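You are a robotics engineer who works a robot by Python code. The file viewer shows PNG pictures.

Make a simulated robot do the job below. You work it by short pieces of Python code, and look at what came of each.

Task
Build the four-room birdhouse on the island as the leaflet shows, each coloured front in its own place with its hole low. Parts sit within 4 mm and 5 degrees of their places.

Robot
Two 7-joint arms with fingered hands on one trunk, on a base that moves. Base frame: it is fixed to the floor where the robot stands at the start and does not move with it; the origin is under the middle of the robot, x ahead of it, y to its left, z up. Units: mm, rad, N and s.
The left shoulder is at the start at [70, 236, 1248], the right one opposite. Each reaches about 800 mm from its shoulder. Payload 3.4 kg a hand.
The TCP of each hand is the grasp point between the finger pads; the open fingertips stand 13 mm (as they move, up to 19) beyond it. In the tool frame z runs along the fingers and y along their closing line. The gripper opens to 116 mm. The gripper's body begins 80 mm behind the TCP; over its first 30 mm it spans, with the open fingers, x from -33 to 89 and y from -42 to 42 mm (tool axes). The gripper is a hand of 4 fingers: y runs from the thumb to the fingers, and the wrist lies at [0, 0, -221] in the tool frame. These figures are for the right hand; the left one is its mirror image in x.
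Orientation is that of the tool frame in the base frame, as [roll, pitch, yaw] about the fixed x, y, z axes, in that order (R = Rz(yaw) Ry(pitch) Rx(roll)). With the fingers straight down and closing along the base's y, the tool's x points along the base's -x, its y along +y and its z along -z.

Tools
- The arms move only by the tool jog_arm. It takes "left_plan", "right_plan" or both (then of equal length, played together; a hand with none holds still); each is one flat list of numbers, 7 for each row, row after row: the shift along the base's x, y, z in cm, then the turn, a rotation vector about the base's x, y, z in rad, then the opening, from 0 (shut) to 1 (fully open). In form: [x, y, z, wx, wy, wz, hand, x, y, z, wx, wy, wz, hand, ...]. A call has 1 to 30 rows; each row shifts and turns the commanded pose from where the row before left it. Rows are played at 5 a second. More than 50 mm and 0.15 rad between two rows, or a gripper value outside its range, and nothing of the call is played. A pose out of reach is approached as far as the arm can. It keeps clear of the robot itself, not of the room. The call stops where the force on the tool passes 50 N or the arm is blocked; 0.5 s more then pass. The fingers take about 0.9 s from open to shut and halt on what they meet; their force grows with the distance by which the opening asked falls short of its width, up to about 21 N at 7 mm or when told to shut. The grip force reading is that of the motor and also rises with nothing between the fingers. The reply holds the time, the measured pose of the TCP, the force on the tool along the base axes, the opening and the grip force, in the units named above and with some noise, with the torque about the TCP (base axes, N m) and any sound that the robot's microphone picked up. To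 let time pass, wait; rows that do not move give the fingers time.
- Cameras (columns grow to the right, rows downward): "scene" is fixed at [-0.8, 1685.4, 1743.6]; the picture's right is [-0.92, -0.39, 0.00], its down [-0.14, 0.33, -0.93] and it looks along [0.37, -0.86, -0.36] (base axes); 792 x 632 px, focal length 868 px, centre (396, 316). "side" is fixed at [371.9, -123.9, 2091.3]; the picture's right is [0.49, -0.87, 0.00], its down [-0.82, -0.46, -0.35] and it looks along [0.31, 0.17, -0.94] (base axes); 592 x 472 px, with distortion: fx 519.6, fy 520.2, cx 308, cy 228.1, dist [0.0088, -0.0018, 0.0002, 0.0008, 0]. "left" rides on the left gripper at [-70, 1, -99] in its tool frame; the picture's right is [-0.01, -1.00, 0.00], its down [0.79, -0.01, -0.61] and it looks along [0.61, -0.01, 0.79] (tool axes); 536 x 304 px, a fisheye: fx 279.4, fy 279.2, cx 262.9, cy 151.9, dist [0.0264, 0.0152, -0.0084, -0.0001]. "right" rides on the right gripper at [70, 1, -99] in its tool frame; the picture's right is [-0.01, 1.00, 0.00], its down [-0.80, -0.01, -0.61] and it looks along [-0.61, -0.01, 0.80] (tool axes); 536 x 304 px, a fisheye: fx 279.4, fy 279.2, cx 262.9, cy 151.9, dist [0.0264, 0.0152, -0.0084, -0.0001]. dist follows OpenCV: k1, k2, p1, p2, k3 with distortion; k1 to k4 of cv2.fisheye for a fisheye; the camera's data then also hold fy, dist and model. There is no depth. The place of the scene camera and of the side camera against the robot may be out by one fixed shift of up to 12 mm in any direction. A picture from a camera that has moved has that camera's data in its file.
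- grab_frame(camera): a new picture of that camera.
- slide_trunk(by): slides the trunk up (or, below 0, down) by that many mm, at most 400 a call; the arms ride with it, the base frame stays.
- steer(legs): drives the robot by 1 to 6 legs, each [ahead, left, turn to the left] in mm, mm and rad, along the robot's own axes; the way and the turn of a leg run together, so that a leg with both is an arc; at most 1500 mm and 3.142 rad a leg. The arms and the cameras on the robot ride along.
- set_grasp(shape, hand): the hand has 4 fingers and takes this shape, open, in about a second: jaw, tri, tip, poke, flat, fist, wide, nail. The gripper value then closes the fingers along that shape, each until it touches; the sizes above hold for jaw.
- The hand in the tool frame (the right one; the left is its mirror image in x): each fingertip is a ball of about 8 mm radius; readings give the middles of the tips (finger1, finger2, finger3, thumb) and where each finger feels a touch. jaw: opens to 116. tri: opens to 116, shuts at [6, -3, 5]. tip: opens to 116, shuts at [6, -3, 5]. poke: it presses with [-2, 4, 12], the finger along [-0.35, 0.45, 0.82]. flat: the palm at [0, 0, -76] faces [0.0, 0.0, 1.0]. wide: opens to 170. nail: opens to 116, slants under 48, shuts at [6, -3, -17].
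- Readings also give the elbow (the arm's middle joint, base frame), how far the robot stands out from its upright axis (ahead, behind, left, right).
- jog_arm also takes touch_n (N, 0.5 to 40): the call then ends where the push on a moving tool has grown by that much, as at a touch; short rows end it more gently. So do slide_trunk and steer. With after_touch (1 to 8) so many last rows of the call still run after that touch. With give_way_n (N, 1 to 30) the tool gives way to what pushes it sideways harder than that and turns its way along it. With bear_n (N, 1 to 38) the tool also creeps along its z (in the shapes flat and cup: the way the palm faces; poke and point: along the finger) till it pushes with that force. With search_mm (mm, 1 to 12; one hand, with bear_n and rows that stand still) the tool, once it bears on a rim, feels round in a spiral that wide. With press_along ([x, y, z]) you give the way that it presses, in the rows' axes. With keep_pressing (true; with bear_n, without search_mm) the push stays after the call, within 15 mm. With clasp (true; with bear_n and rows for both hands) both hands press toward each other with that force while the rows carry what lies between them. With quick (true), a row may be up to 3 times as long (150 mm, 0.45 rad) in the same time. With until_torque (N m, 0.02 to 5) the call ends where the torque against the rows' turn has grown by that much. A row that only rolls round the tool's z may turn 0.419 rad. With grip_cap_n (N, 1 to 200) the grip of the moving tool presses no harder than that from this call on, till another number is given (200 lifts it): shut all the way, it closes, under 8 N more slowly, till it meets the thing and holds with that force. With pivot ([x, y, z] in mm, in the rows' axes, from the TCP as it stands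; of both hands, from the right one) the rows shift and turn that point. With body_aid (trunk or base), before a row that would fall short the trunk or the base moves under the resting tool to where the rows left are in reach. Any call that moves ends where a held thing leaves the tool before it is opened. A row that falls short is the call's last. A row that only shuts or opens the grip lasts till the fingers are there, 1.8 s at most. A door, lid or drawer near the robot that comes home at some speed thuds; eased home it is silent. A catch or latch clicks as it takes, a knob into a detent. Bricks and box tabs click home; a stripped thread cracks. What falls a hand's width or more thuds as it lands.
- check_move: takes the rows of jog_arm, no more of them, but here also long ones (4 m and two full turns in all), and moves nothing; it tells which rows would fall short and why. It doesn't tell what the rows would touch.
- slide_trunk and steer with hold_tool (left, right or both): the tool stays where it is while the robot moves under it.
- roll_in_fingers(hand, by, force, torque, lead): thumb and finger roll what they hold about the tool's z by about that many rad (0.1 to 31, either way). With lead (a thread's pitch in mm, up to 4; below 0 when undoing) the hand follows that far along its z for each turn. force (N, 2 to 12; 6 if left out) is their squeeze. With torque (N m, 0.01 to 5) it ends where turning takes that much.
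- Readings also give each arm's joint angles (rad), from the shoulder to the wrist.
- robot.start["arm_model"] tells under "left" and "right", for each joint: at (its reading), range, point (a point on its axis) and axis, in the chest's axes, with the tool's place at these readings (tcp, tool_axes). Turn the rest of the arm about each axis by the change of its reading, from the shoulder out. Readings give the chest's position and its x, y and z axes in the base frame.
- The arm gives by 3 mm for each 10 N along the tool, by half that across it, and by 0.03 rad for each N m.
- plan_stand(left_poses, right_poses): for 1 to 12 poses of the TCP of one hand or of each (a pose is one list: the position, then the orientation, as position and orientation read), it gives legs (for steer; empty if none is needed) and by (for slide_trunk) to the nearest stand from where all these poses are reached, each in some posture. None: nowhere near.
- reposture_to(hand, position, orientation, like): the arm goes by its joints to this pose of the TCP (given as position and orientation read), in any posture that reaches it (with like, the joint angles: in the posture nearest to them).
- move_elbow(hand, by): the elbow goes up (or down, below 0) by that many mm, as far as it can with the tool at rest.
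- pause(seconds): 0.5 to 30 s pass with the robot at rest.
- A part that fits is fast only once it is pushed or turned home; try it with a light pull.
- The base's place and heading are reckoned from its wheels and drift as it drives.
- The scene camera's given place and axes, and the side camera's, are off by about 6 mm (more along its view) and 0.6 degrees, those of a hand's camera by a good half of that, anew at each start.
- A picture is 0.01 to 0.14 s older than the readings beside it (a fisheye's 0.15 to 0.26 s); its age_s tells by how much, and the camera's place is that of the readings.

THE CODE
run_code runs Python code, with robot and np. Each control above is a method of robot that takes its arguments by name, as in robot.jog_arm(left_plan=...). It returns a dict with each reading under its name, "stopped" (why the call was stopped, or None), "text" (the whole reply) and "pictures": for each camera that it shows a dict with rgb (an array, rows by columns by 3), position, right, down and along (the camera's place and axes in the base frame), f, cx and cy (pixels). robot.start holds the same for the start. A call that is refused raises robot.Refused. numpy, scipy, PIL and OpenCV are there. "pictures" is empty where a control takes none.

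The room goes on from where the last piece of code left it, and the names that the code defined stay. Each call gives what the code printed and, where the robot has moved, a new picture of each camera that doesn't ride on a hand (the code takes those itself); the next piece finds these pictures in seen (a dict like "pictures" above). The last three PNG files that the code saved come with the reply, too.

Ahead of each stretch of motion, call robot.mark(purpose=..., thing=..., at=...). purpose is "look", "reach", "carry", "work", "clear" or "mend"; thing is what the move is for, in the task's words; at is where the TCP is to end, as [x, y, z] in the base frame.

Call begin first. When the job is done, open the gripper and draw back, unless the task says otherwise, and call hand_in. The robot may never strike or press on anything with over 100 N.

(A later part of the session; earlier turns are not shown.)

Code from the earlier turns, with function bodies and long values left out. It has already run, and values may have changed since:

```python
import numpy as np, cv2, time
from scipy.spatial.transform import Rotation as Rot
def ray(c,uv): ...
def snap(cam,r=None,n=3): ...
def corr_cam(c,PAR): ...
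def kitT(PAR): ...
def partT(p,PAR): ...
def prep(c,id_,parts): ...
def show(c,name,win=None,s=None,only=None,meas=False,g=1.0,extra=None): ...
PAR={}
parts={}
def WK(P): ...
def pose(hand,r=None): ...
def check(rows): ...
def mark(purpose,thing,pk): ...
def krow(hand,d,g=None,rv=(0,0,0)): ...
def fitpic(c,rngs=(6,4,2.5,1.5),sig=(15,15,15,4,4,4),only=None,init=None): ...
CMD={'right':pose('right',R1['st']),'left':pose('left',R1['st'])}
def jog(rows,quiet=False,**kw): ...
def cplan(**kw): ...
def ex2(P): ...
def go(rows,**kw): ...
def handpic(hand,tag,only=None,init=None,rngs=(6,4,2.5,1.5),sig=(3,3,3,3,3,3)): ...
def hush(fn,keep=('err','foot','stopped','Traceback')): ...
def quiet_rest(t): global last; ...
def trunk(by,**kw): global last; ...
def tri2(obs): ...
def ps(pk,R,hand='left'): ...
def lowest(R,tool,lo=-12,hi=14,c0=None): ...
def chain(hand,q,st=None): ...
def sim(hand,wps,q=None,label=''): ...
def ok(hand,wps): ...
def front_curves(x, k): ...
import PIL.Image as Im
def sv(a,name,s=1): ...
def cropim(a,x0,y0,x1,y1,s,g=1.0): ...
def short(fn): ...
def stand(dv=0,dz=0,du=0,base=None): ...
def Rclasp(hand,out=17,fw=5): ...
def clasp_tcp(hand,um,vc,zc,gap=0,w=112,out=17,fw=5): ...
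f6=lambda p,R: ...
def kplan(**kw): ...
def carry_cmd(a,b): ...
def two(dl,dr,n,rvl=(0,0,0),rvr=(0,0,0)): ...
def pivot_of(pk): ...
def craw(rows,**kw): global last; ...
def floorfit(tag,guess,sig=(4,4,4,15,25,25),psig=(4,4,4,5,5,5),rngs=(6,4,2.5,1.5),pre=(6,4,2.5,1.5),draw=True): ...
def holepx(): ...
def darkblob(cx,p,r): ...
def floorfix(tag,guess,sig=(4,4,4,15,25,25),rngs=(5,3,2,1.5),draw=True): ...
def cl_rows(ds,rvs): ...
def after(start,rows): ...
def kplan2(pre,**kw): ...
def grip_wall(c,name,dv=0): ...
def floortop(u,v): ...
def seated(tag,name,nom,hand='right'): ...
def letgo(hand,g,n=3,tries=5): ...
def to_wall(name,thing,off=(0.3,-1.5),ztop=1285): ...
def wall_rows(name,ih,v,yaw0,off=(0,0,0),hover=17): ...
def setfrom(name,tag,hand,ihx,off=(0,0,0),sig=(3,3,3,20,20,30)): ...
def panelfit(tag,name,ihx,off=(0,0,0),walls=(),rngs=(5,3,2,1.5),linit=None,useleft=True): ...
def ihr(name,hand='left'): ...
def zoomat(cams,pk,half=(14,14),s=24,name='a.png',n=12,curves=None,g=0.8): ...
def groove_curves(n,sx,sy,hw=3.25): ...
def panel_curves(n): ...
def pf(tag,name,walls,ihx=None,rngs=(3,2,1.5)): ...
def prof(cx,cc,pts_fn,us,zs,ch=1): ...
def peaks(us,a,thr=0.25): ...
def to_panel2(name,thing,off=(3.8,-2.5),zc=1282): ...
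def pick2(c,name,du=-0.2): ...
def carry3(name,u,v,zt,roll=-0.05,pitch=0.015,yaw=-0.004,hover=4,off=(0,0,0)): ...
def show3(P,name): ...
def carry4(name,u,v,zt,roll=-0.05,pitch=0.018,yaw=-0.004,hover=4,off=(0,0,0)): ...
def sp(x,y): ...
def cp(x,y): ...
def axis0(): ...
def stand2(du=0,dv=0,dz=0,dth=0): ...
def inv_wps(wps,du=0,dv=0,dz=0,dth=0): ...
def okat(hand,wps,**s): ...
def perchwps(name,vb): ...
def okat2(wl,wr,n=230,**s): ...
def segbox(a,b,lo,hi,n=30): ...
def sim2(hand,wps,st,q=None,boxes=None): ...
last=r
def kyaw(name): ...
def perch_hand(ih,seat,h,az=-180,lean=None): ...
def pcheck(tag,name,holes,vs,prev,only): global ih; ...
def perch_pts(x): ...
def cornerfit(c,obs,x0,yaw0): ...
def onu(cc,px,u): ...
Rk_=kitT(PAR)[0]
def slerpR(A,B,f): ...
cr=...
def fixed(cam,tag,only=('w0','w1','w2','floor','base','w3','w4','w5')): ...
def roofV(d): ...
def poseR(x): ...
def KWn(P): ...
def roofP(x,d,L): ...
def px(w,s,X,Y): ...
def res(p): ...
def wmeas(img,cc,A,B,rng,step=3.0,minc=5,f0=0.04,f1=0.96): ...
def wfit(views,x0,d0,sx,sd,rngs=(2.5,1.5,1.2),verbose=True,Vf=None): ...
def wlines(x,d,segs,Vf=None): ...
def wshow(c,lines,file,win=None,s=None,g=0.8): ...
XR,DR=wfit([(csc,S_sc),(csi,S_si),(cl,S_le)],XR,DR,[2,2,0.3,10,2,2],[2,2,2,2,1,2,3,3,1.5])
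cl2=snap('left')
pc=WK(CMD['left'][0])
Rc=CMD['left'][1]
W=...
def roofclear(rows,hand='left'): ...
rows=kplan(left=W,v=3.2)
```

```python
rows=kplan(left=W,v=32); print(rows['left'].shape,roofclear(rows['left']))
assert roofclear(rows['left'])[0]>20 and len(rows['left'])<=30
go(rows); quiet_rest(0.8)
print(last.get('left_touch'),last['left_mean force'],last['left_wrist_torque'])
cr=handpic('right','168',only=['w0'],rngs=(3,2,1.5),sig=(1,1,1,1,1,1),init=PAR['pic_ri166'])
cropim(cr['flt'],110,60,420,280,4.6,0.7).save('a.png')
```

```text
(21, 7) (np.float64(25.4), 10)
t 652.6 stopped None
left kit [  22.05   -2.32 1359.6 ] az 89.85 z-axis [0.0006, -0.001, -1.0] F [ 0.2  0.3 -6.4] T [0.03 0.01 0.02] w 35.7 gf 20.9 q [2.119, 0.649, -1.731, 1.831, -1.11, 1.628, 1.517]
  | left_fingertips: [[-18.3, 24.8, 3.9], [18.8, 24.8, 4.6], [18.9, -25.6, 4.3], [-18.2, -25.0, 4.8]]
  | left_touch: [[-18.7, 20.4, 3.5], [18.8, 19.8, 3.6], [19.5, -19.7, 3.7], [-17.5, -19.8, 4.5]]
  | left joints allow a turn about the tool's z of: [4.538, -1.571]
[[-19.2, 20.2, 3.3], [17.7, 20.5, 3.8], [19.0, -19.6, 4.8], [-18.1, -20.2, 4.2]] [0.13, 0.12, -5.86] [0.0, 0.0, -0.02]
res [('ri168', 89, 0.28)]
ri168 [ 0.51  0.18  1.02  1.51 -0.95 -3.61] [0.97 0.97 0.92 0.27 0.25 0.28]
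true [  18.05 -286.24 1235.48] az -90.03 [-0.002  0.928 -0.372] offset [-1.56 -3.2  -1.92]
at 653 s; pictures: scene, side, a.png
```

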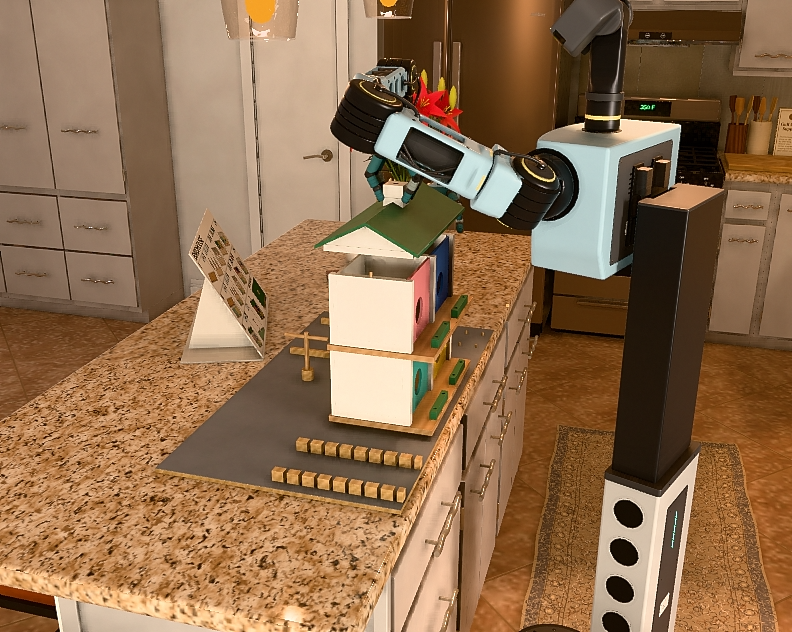

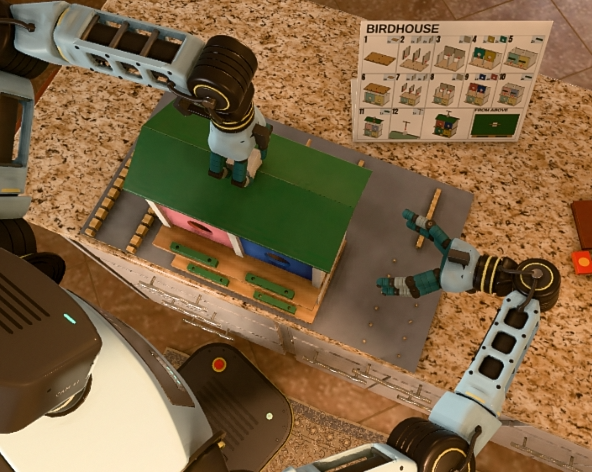

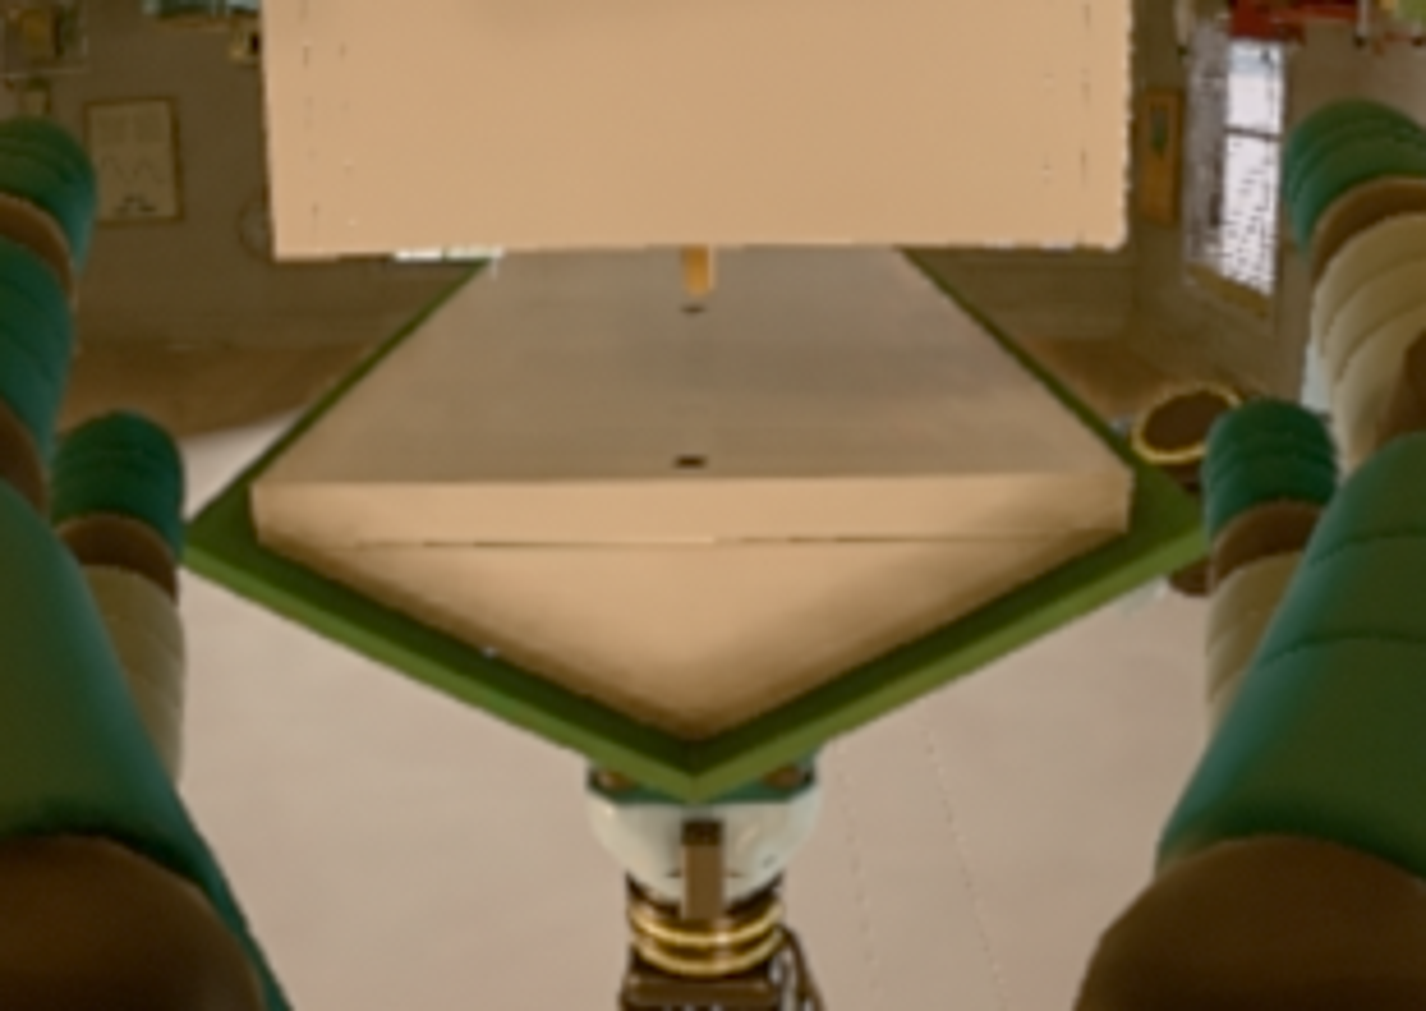

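```python
def fixed2(cam,tag):
    c=snap(cam,n=6); prep(c,cam[:2]+tag,parts); PAR['pic_'+c['id']]=PAR['pic_'+cam[:2]+'166'].copy(); return c
csc=fixed2('scene','168'); csi=fixed2('side','168')
T_ri=[('bBR','bFR'),('bBR','bBL',0.03,0.85),('bFR','bFL',0.03,0.85),('bBR','btBR',0.15,0.85),('bFR','btFR',0.15,0.85),('rR','eBR',0.25,0.95),('rR','eFR',0.25,0.9),('euBR','euBL',0.05,0.2),('euFR','euFL',0.12,0.5)]
T_sc=[('bBL','bFL',0.03,0.85),('ruL','euBL',0.05,0.7),('ruL','euFL',0.05,0.85),('rL','eBL',0.3,0.95),('bBL','btBL',0.2,0.8),('rR','eFR',0.3,0.8),('euFL','euFR',0.03,0.9)]
T_si=[('rL','eFL'),('rL','eBL',0.04,0.7),('eBL','eBR',0.55,0.97),('rR','eBR'),('rR','eFR'),('euFL','euFR',0.03,0.97)]
x0=np.array([20,-1.5,1284.3,-3,0,0.])
X1,_=wfit([(csc,T_sc),(csi,T_si),(cr,T_ri)],x0,DR,[3,3,2,10,10,10],np.zeros(9),rngs=(5,3,2))
X1,D1=wfit([(csc,T_sc),(csi,T_si),(cr,T_ri)],X1,DR,[2,2,2,10,10,10],[0.3,0.5,0.5,0.3,0,0,1.5,1.5,0.5],rngs=(1.5,1.2))
def ring(cen,r,n=40): a=np.linspace(0,2*np.pi,n); return np.array(cen)+np.c_[r*np.cos(a),r*np.sin(a),0*a]
DOW=np.array([WK(partT(parts[n],PAR)[1]) for n in ('w0','w1','w2')]); print(DOW.round(2))
def holes_of(x): return np.array([poseR(x)@[0,v,0]+x[:3] for v in (-163,0,163)])
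ex=lambda x:[roofP(x,None,ring([0,v,0],3.5)) for v in (-163,0,163)]+[KWn(ring(d+[0,0,12],2)) for d in DOW[:1]]+[KWn(ring(d+[0,0,3],3)) for d in DOW[:1]]
print('dowel minus hole',(DOW-holes_of(X1)).round(2).tolist())
wshow(cr,wlines(X1,D1,T_ri)+ex(X1),'a.png',(140,90,390,250),g=0.7); wshow(csc,wlines(X1,D1,T_sc),'b.png',(305,170,475,300)); _=wshow(csi,wlines(X1,D1,T_si),'c.png',(110,80,390,290))
```

```text
pose [21.7, -2.49, 1283.38, -4.73, 4.13, 1.57] sd [0.12, 0.11, 0.09, 0.87, 0.51, 1.44]
sc:bBL-bFL 24/-0.36 sc:ruL-euBL 11/0.10 sc:ruL-euFL 16/0.12 sc:rL-eBL 3/-0.91 sc:bBL-btBL 3/0.42 sc:rR-eFR 7/-0.05 sc:euFL-euFR 19/0.16 si:rL-eFL 18/-0.15 si:rL-eBL 9/0.19 si:eBL-eBR 29/-0.12 si:rR-eBR 12/0.01 si:rR-eFR 21/0.08 si:euFL-euFR 67/-1.65 ri:bBR-bFR 57/0.72 ri:bBR-bBL 19/0.04 ri:bFR-bFL 20/-1.06 ri:bBR-btBR 3/0.10 ri:bFR-btFR 3/0.30 ri:rR-eBR 29/0.32 ri:rR-eFR 27/-0.08 ri:euBR-euBL 4/1.29 ri:euFR-euFL 11/0.96
pose [21.45, -2.26, 1282.97, -4.12, 3.14, -4.8] sd [0.11, 0.12, 0.14, 0.79, 0.68, 1.15]
dims [96.68, 12.39, 61.75, 188.02, 20.11, 94.11, 84.48, 175.92, 5.03] sd [0.14, 0.23, 0.26, 0.12, 0.0, 0.0, 0.21, 0.51, 0.26]
sc:bBL-bFL 24/-0.08 sc:ruL-euBL 11/0.14 sc:ruL-euFL 15/0.03 sc:rL-eBL 8/-0.34 sc:bBL-btBL 3/0.38 sc:rR-eFR 7/-0.10 sc:euFL-euFR 14/0.03 si:rL-eFL 18/0.06 si:rL-eBL 9/0.03 si:eBL-eBR 29/0.06 si:rR-eBR 12/-0.06 si:rR-eFR 21/0.11 si:euFL-euFR 37/-0.05 ri:bBR-bFR 57/0.02 ri:bBR-bBL 20/-0.06 ri:bFR-bFL 20/-0.18 ri:bBR-btBR 3/0.15 ri:bFR-btFR 3/-0.06 ri:rR-eBR 28/-0.08 ri:rR-eFR 26/0.03 ri:euBR-euBL 2/-0.30 ri:euFR-euFL 11/0.52
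[[  18.84 -162.72 1239.89]
 [  19.51    0.47 1239.01]
 [  19.57  163.58 1238.72]]
dowel minus hole [[-1.94, 2.55, -42.56], [-1.94, 2.73, -43.95], [-2.55, 2.85, -44.76]]
at 653 s; pictures: a.png, b.png, c.png
```

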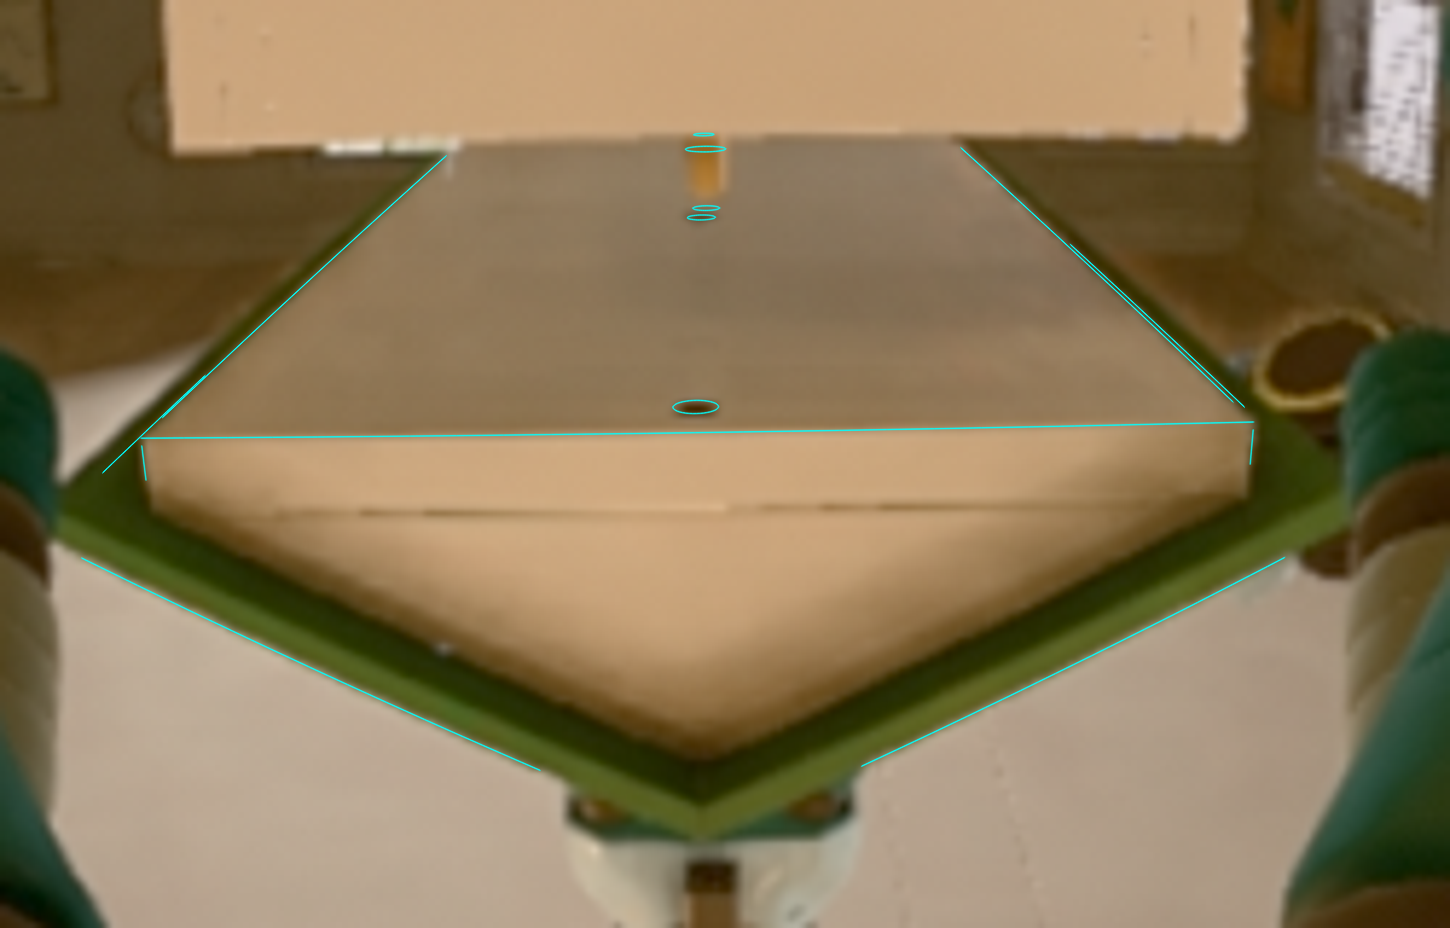

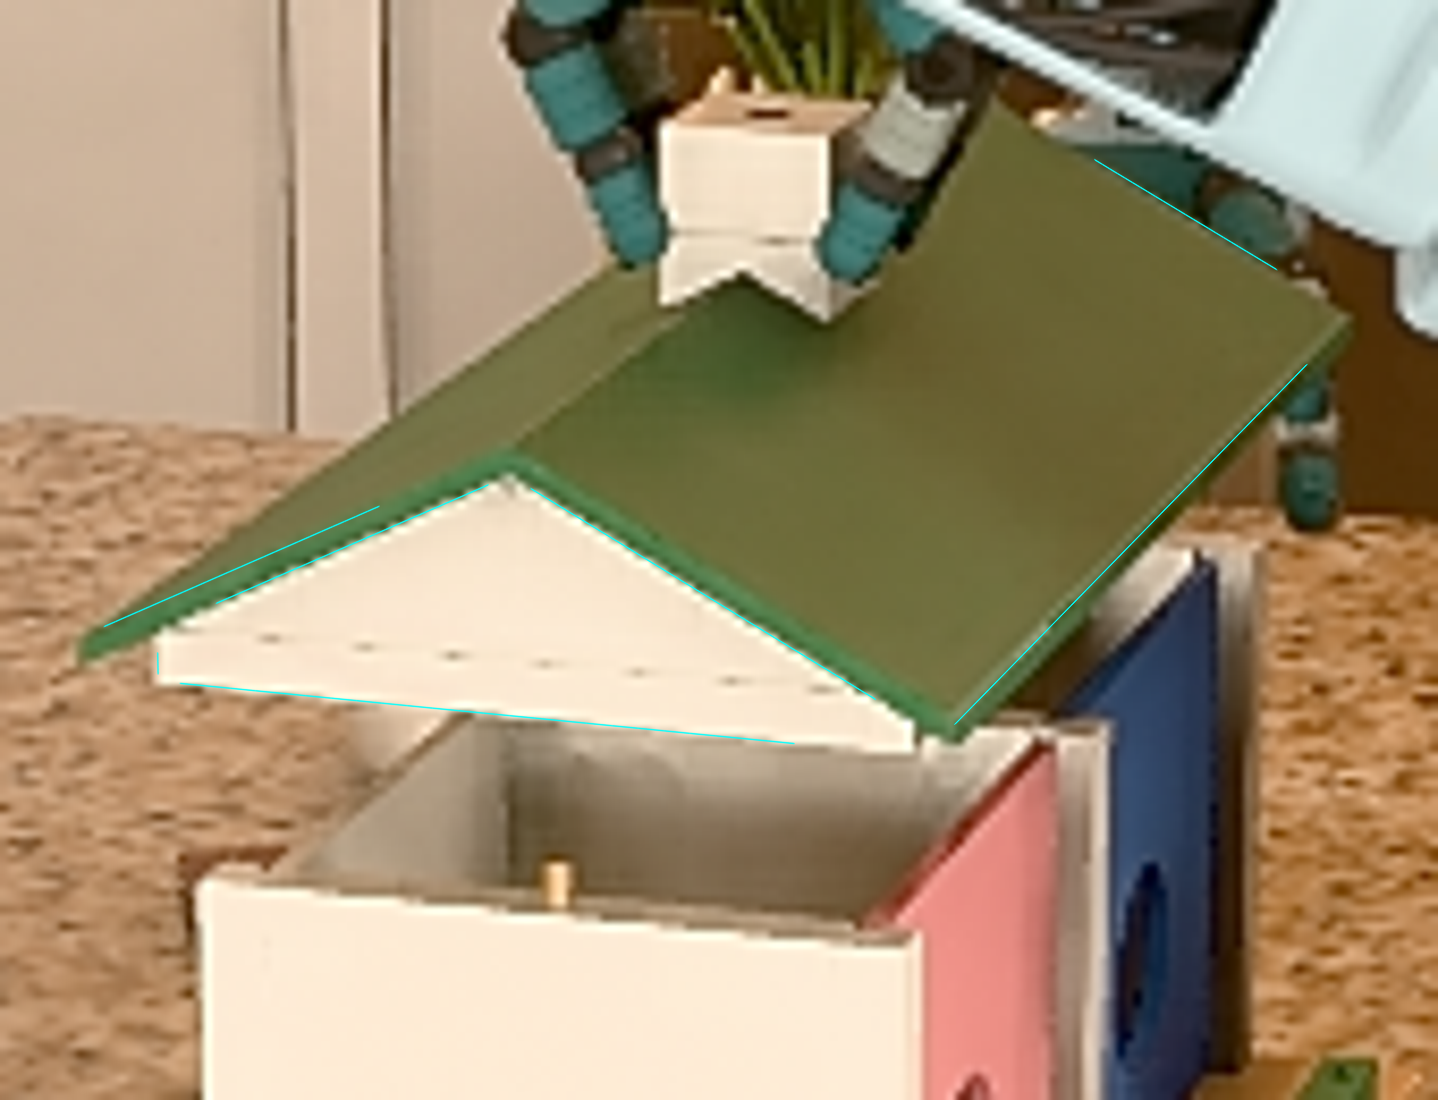

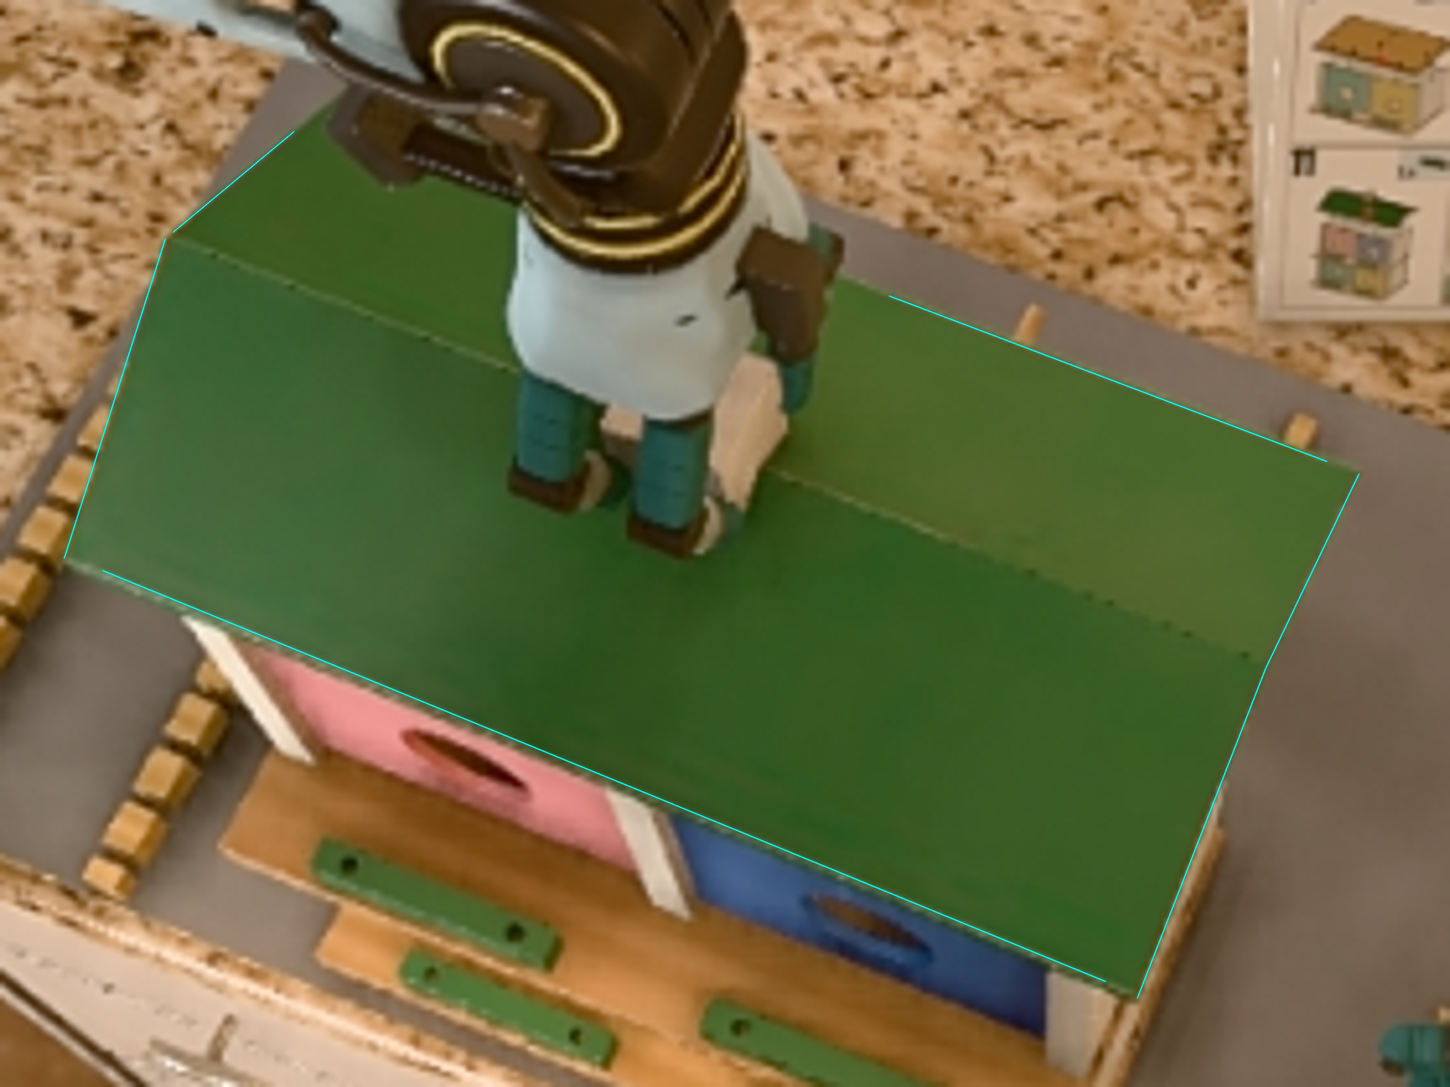

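```python
T_ri=[('bBR','bFR'),('bBR','bBL',0.03,0.85),('bFR','bFL',0.03,0.85),('bBR','btBR',0.15,0.85),('bFR','btFR',0.15,0.85),('rR','eBR',0.25,0.95),('rR','eFR',0.25,0.9)]
T_sc=[('bBL','bFL',0.03,0.85),('ruL','euBL',0.05,0.7),('ruL','euFL',0.05,0.85),('bBL','btBL',0.1,0.9),('bFL','btFL',0.05,0.6)]
T_si=[('rL','eFL'),('rL','eBL',0.04,0.7),('eBL','eBR',0.55,0.97),('rR','eBR'),('rR','eFR')]
X1,D1=wfit([(csc,T_sc),(csi,T_si),(cr,T_ri)],X1,np.r_[DR[:6],D1[6:8],DR[8]],[2,2,2,10,10,10],[0.3,0.5,0.5,0.3,0,0,1.5,1.5,0.5],rngs=(1.5,1.2))
E=DOW-holes_of(X1); print('dowel minus hole',E.round(2).tolist())
print('hand reading',WK(pose('left')[0]).round(2),WK(CMD['left'][0]).round(2))
```

```text
pose [21.26, -2.28, 1282.94, -3.52, 2.68, -5.14] sd [0.12, 0.12, 0.13, 0.83, 0.81, 1.18]
dims [97.43, 11.53, 61.99, 188.11, 20.11, 94.11, 84.56, 175.69, 5.02] sd [0.23, 0.28, 0.27, 0.13, 0.0, 0.0, 0.2, 0.49, 0.3]
sc:bBL-bFL 24/-0.07 sc:ruL-euBL 11/0.01 sc:ruL-euFL 16/0.04 sc:bBL-btBL 3/0.51 sc:bFL-btFL 2/-0.15 si:rL-eFL 20/0.09 si:rL-eBL 9/0.10 si:eBL-eBR 29/-0.05 si:rR-eBR 12/-0.03 si:rR-eFR 21/0.03 ri:bBR-bFR 57/0.01 ri:bBR-bBL 20/-0.01 ri:bFR-bFL 20/-0.05 ri:bBR-btBR 3/0.04 ri:bFR-btFR 3/-0.14 ri:rR-eBR 29/0.03 ri:rR-eFR 27/0.01
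dowel minus hole [[-1.85, 2.56, -42.61], [-1.76, 2.75, -43.93], [-2.26, 2.86, -44.66]]
hand reading [  22.4    -1.05 1359.  ] [  21.   -0. 1360.]
at 653 s; pictures: none, as the robot has not moved
```

```python
def roofcheck(tag,xprev,prev):
    global cr,csc,csi
    cr=snap('right',n=5); prep(cr,'ri'+tag,parts)
    hush(lambda: fitpic(cr,rngs=(2,1.5),sig=(1,1,1,1,1,1),only=['w0'],init=PAR['pic_'+prev]),keep=('res',))
    csc=fixed2('scene',tag); csi=fixed2('side',tag)
    h=xprev[2]-1239.5
    f=float(np.clip((h-4)/45,0.08,0.85))
    T=[T_ri[0],('bBR','bBL',0.02,f),('bFR','bFL',0.02,f)]+T_ri[3:]
    if h<8: T=T[3:]
    X,_=wfit([(csc,T_sc),(csi,T_si),(cr,T)],xprev,D1,[2,2,2,6,6,6],np.zeros(9),rngs=(3,2,1.2))
    E=DOW-holes_of(X); print('dowel minus hole',E.round(2).tolist())
    a=wshow(cr,wlines(X,D1,T)+ex(X),None,(140,85,390,215),5.8,g=0.7); Im.fromarray(a).save('a.png')
    wshow(csc,wlines(X,D1,T_sc),'b.png',(305,215,445,300),10)
    return X,E
mark('carry','roof',[20,1.5,1315])
d=np.array([-1.95,2.7,-28.0]); p0=WK(pose('left')[0])
rows=np.array([krow('left',[d[0]*a,d[1]*a,d[2]*b],rv=np.array([-0.005,0.003,0])*a) for a,b in ((0.5,0.2),(0.5,0.35),(0,0.3),(0,0.15))])
r=jog({'left':rows}); quiet_rest(0.8)
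dm=WK(pose('left')[0])-p0; print(dm.round(2))
X2,E=roofcheck('169',X1+np.r_[dm,0,-3,2],'ri168')
```

```text
t 654.7 stopped None
left kit [  20.54    0.27 1331.  ] az 89.73 z-axis [0.0006, -0.001, -1.0] F [-0.2 -0.5 -6.2] T [ 0.03 -0.   -0.01] w 35.7 gf 20.6 q [2.077, 0.67, -1.759, 1.887, -1.161, 1.576, 1.534]
  | left_fingertips: [[-18.3, 24.8, 3.9], [18.8, 24.8, 4.6], [18.9, -25.6, 4.3], [-18.2, -25.0, 4.8]]
  | left_touch: [[-19.7, 20.3, 3.2], [18.7, 19.9, 4.4], [18.6, -19.2, 4.4], [-17.6, -20.9, 3.8]]
  | left joints allow a turn about the tool's z of: [4.538, -1.92]
[ -2.03   1.55 -28.1 ]
res [('ri169', 92, 0.29)]
pose [20.2, -0.45, 1254.83, -3.51, 2.02, -4.8] sd [0.12, 0.11, 0.08, 0.81, 0.46, 1.26]
sc:bBL-bFL 24/-0.17 sc:ruL-euBL 11/-0.01 sc:ruL-euFL 16/0.07 sc:bBL-btBL 3/0.37 sc:bFL-btFL 3/-0.11 si:rL-eFL 18/-0.02 si:rL-eBL 9/0.05 si:eBL-eBR 28/-0.09 si:rR-eBR 12/-0.11 si:rR-eFR 20/0.02 ri:bBR-bFR 60/0.14 ri:bBR-bBL 5/-0.19 ri:bFR-bFL 5/0.10 ri:bBR-btBR 3/0.00 ri:bFR-btFR 3/-0.29 ri:rR-eBR 27/0.02 ri:rR-eFR 24/-0.15
dowel minus hole [[-0.78, 0.73, -14.6], [-0.69, 0.92, -15.82], [-1.2, 1.03, -16.44]]
at 656 s; pictures: scene, side, a.png, b.png
```

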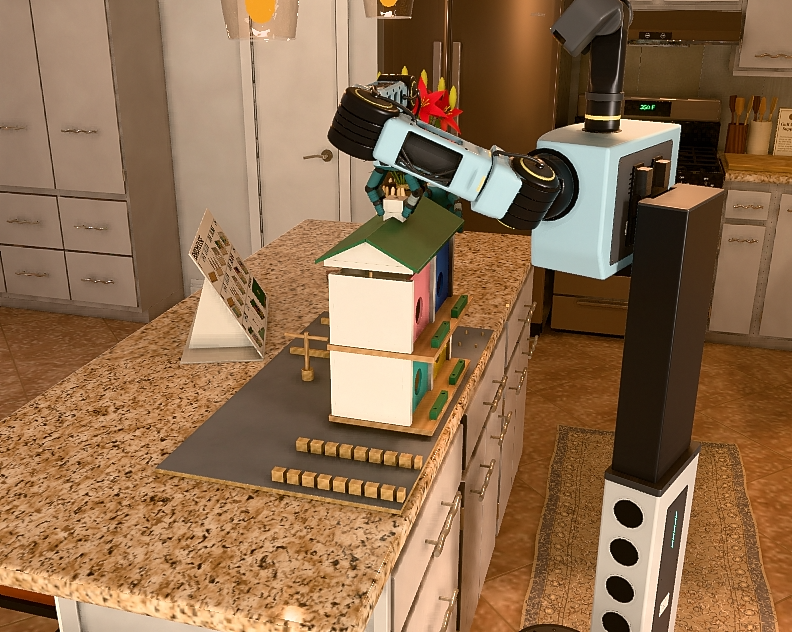

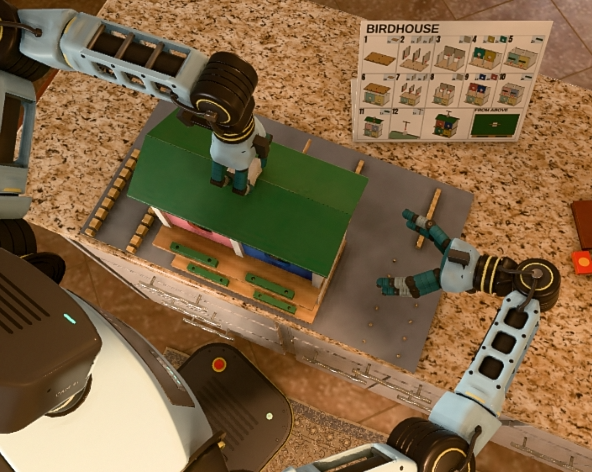

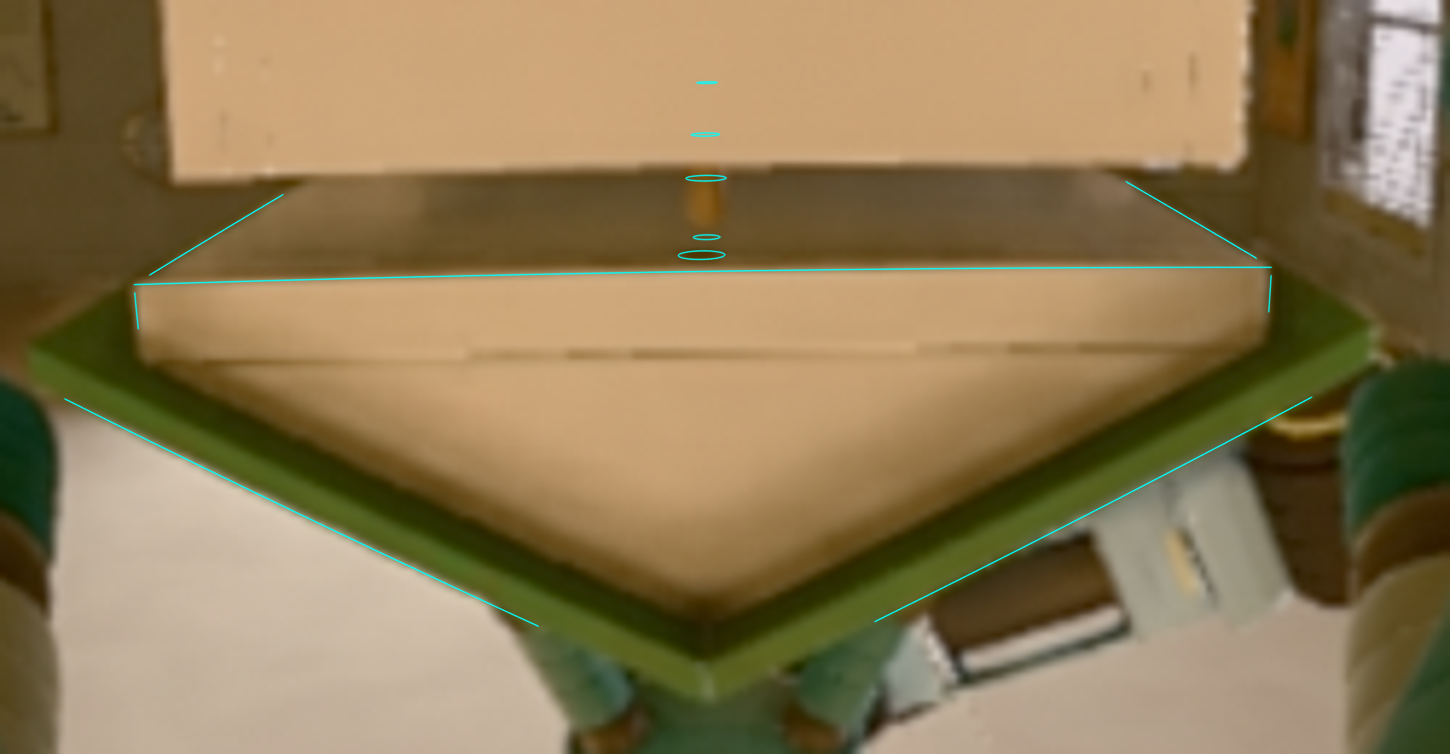

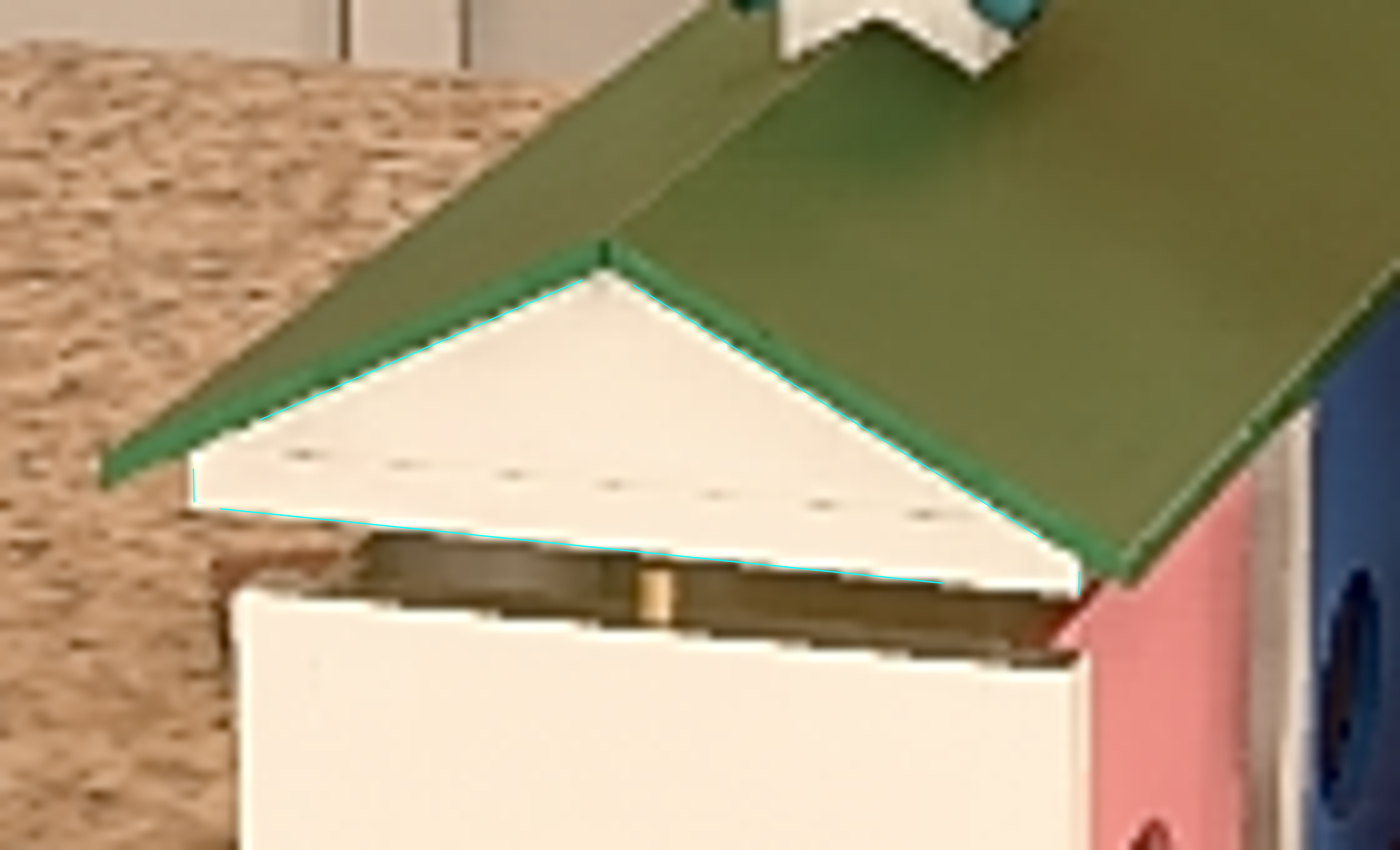

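```python
p0=WK(pose('left')[0])
rows=np.array([krow('left',[-0.8,0.9,-0.7]),krow('left',[0,0,-1.3])]+[krow('left',[0,0,-2.0])]*9)
r=jog({'left':rows},touch_n=6); quiet_rest(0.8)
dm=WK(pose('left')[0])-p0; print(dm.round(2),last['left_mean force'],last['left_wrist_torque'])
X3,E=roofcheck('170',X2+np.r_[dm,0,0,0],'ri169')
```

```text
t 658.5 stopped stopped in row 11 (left hand): the force on the tool changed by as much as was asked; the commanded pose now lies on the row's line, as far along as the tool got
left kit [  20.89    0.64 1315.3 ] az 89.85 z-axis [0.0006, -0.001, -1.0] F [-0.3  0.8 -3.6] T [-0.03 -0.01  0.04] w 35.7 gf 20.6 q [2.053, 0.682, -1.775, 1.913, -1.19, 1.546, 1.545]
  | left_fingertips: [[-18.3, 24.8, 3.9], [18.8, 24.8, 4.6], [18.9, -25.6, 4.3], [-18.2, -25.0, 4.8]]
  | left_touch: [[-18.3, 19.5, 3.9], [18.7, 20.0, 3.8], [18.9, -20.2, 3.9], [-18.2, -19.2, 3.6]]
  | left joints allow a turn about the tool's z of: [4.538, -1.92]
  | stopped in row 11 (left hand): the force on the tool changed by as much as was asked; the commanded pose now lies on the row's line, as far along as the tool got
[  0.57   0.54 -15.5 ] [-0.32, -0.12, -4.33] [-0.01, 0.0, -0.02]
res [('ri170', 92, 0.26)]
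pose [19.3, 1.1, 1239.14, -1.26, -2.06, -3.6] sd [0.15, 0.11, 0.1, 0.87, 0.53, 2.24]
sc:bBL-bFL 8/0.29 sc:ruL-euBL 11/0.04 sc:ruL-euFL 15/-0.03 sc:bBL-btBL 3/0.42 sc:bFL-btFL 3/-0.53 si:rL-eFL 19/-0.07 si:rL-eBL 9/0.02 si:eBL-eBR 28/-0.14 si:rR-eBR 12/-0.06 si:rR-eFR 20/0.02 ri:bBR-btBR 3/0.03 ri:bFR-btFR 3/-0.17 ri:rR-eBR 30/0.03 ri:rR-eFR 27/0.01
dowel minus hole [[-0.25, -0.81, 0.42], [0.2, -0.63, -0.13], [0.06, -0.52, -0.08]]
at 659 s; pictures: scene, side, a.png, b.png
```

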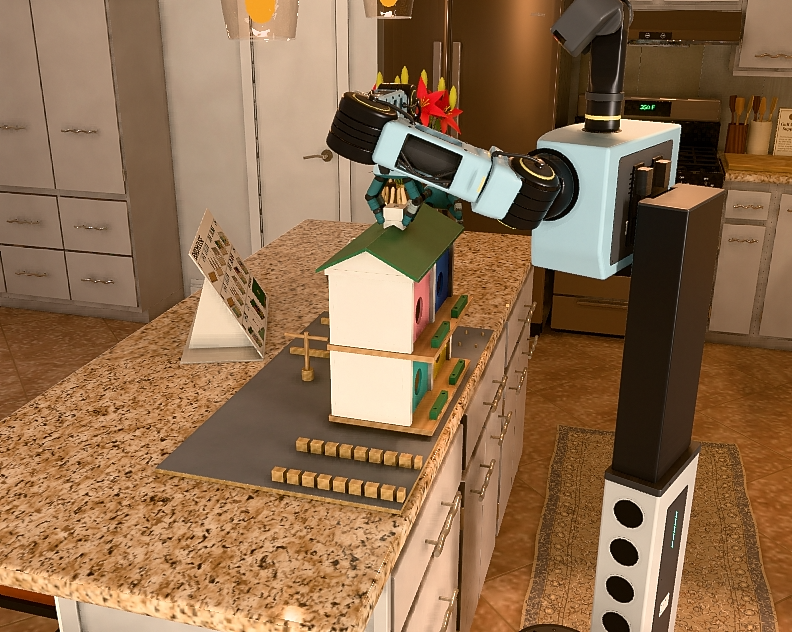

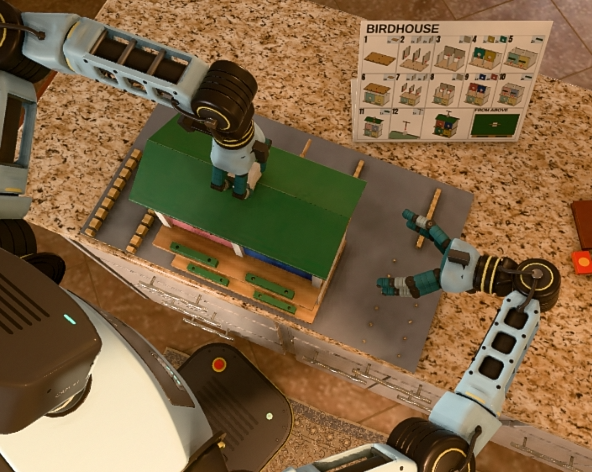

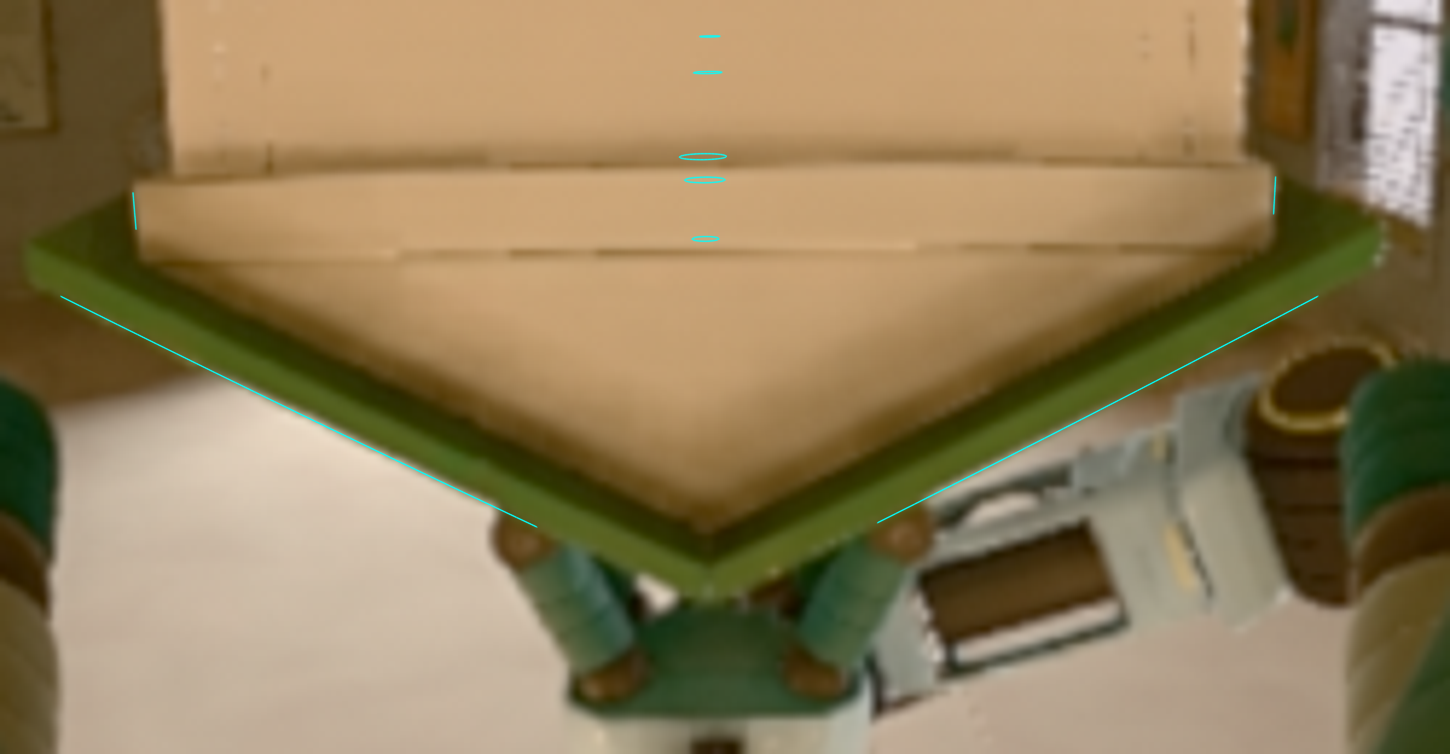

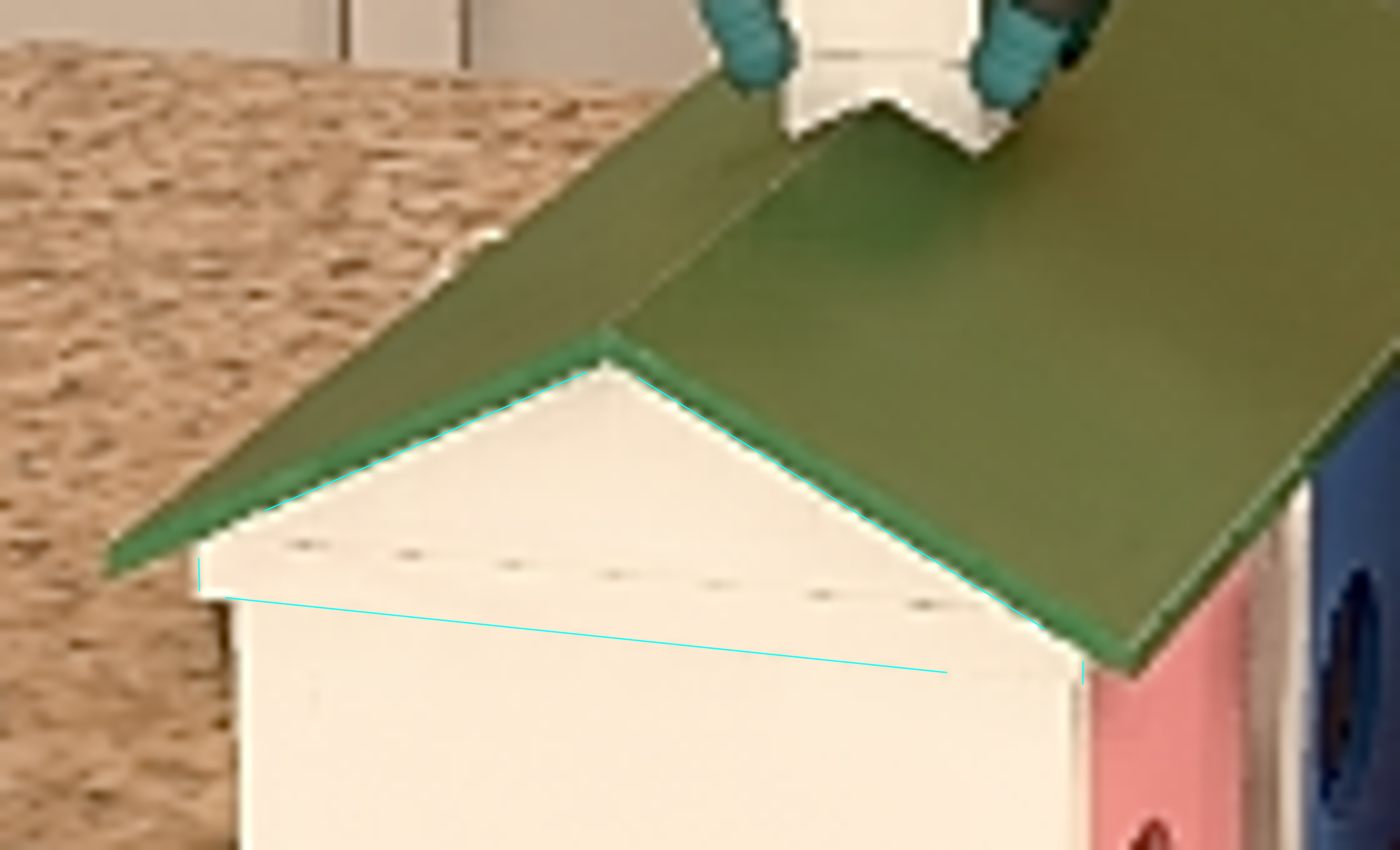

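```python
XROOF=X3.copy()
show(csc,'a.png',(275,315,345,395),14,only=[])
cc=corr_cam(csc,PAR)
def onv(cc,px,v):
    o,d=cc['position'],ray(cc,px); o=WK(np.array(o)); d=kitT(PAR)[0].T@np.array(d).ravel(); return o+d*(v-o[1])/d[1]
print(WK(np.array(cc['position'])).round(0), WK(np.array(corr_cam(csi,PAR)['position'])).round(0))
cl2=snap('left'); Im.fromarray(cl2['rgb'].astype('uint8')).resize((1340,760),Im.LANCZOS).save('b.png')
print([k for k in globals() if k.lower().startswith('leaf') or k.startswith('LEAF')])
```

```text
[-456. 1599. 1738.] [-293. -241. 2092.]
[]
at 659 s; pictures: a.png, b.png
```

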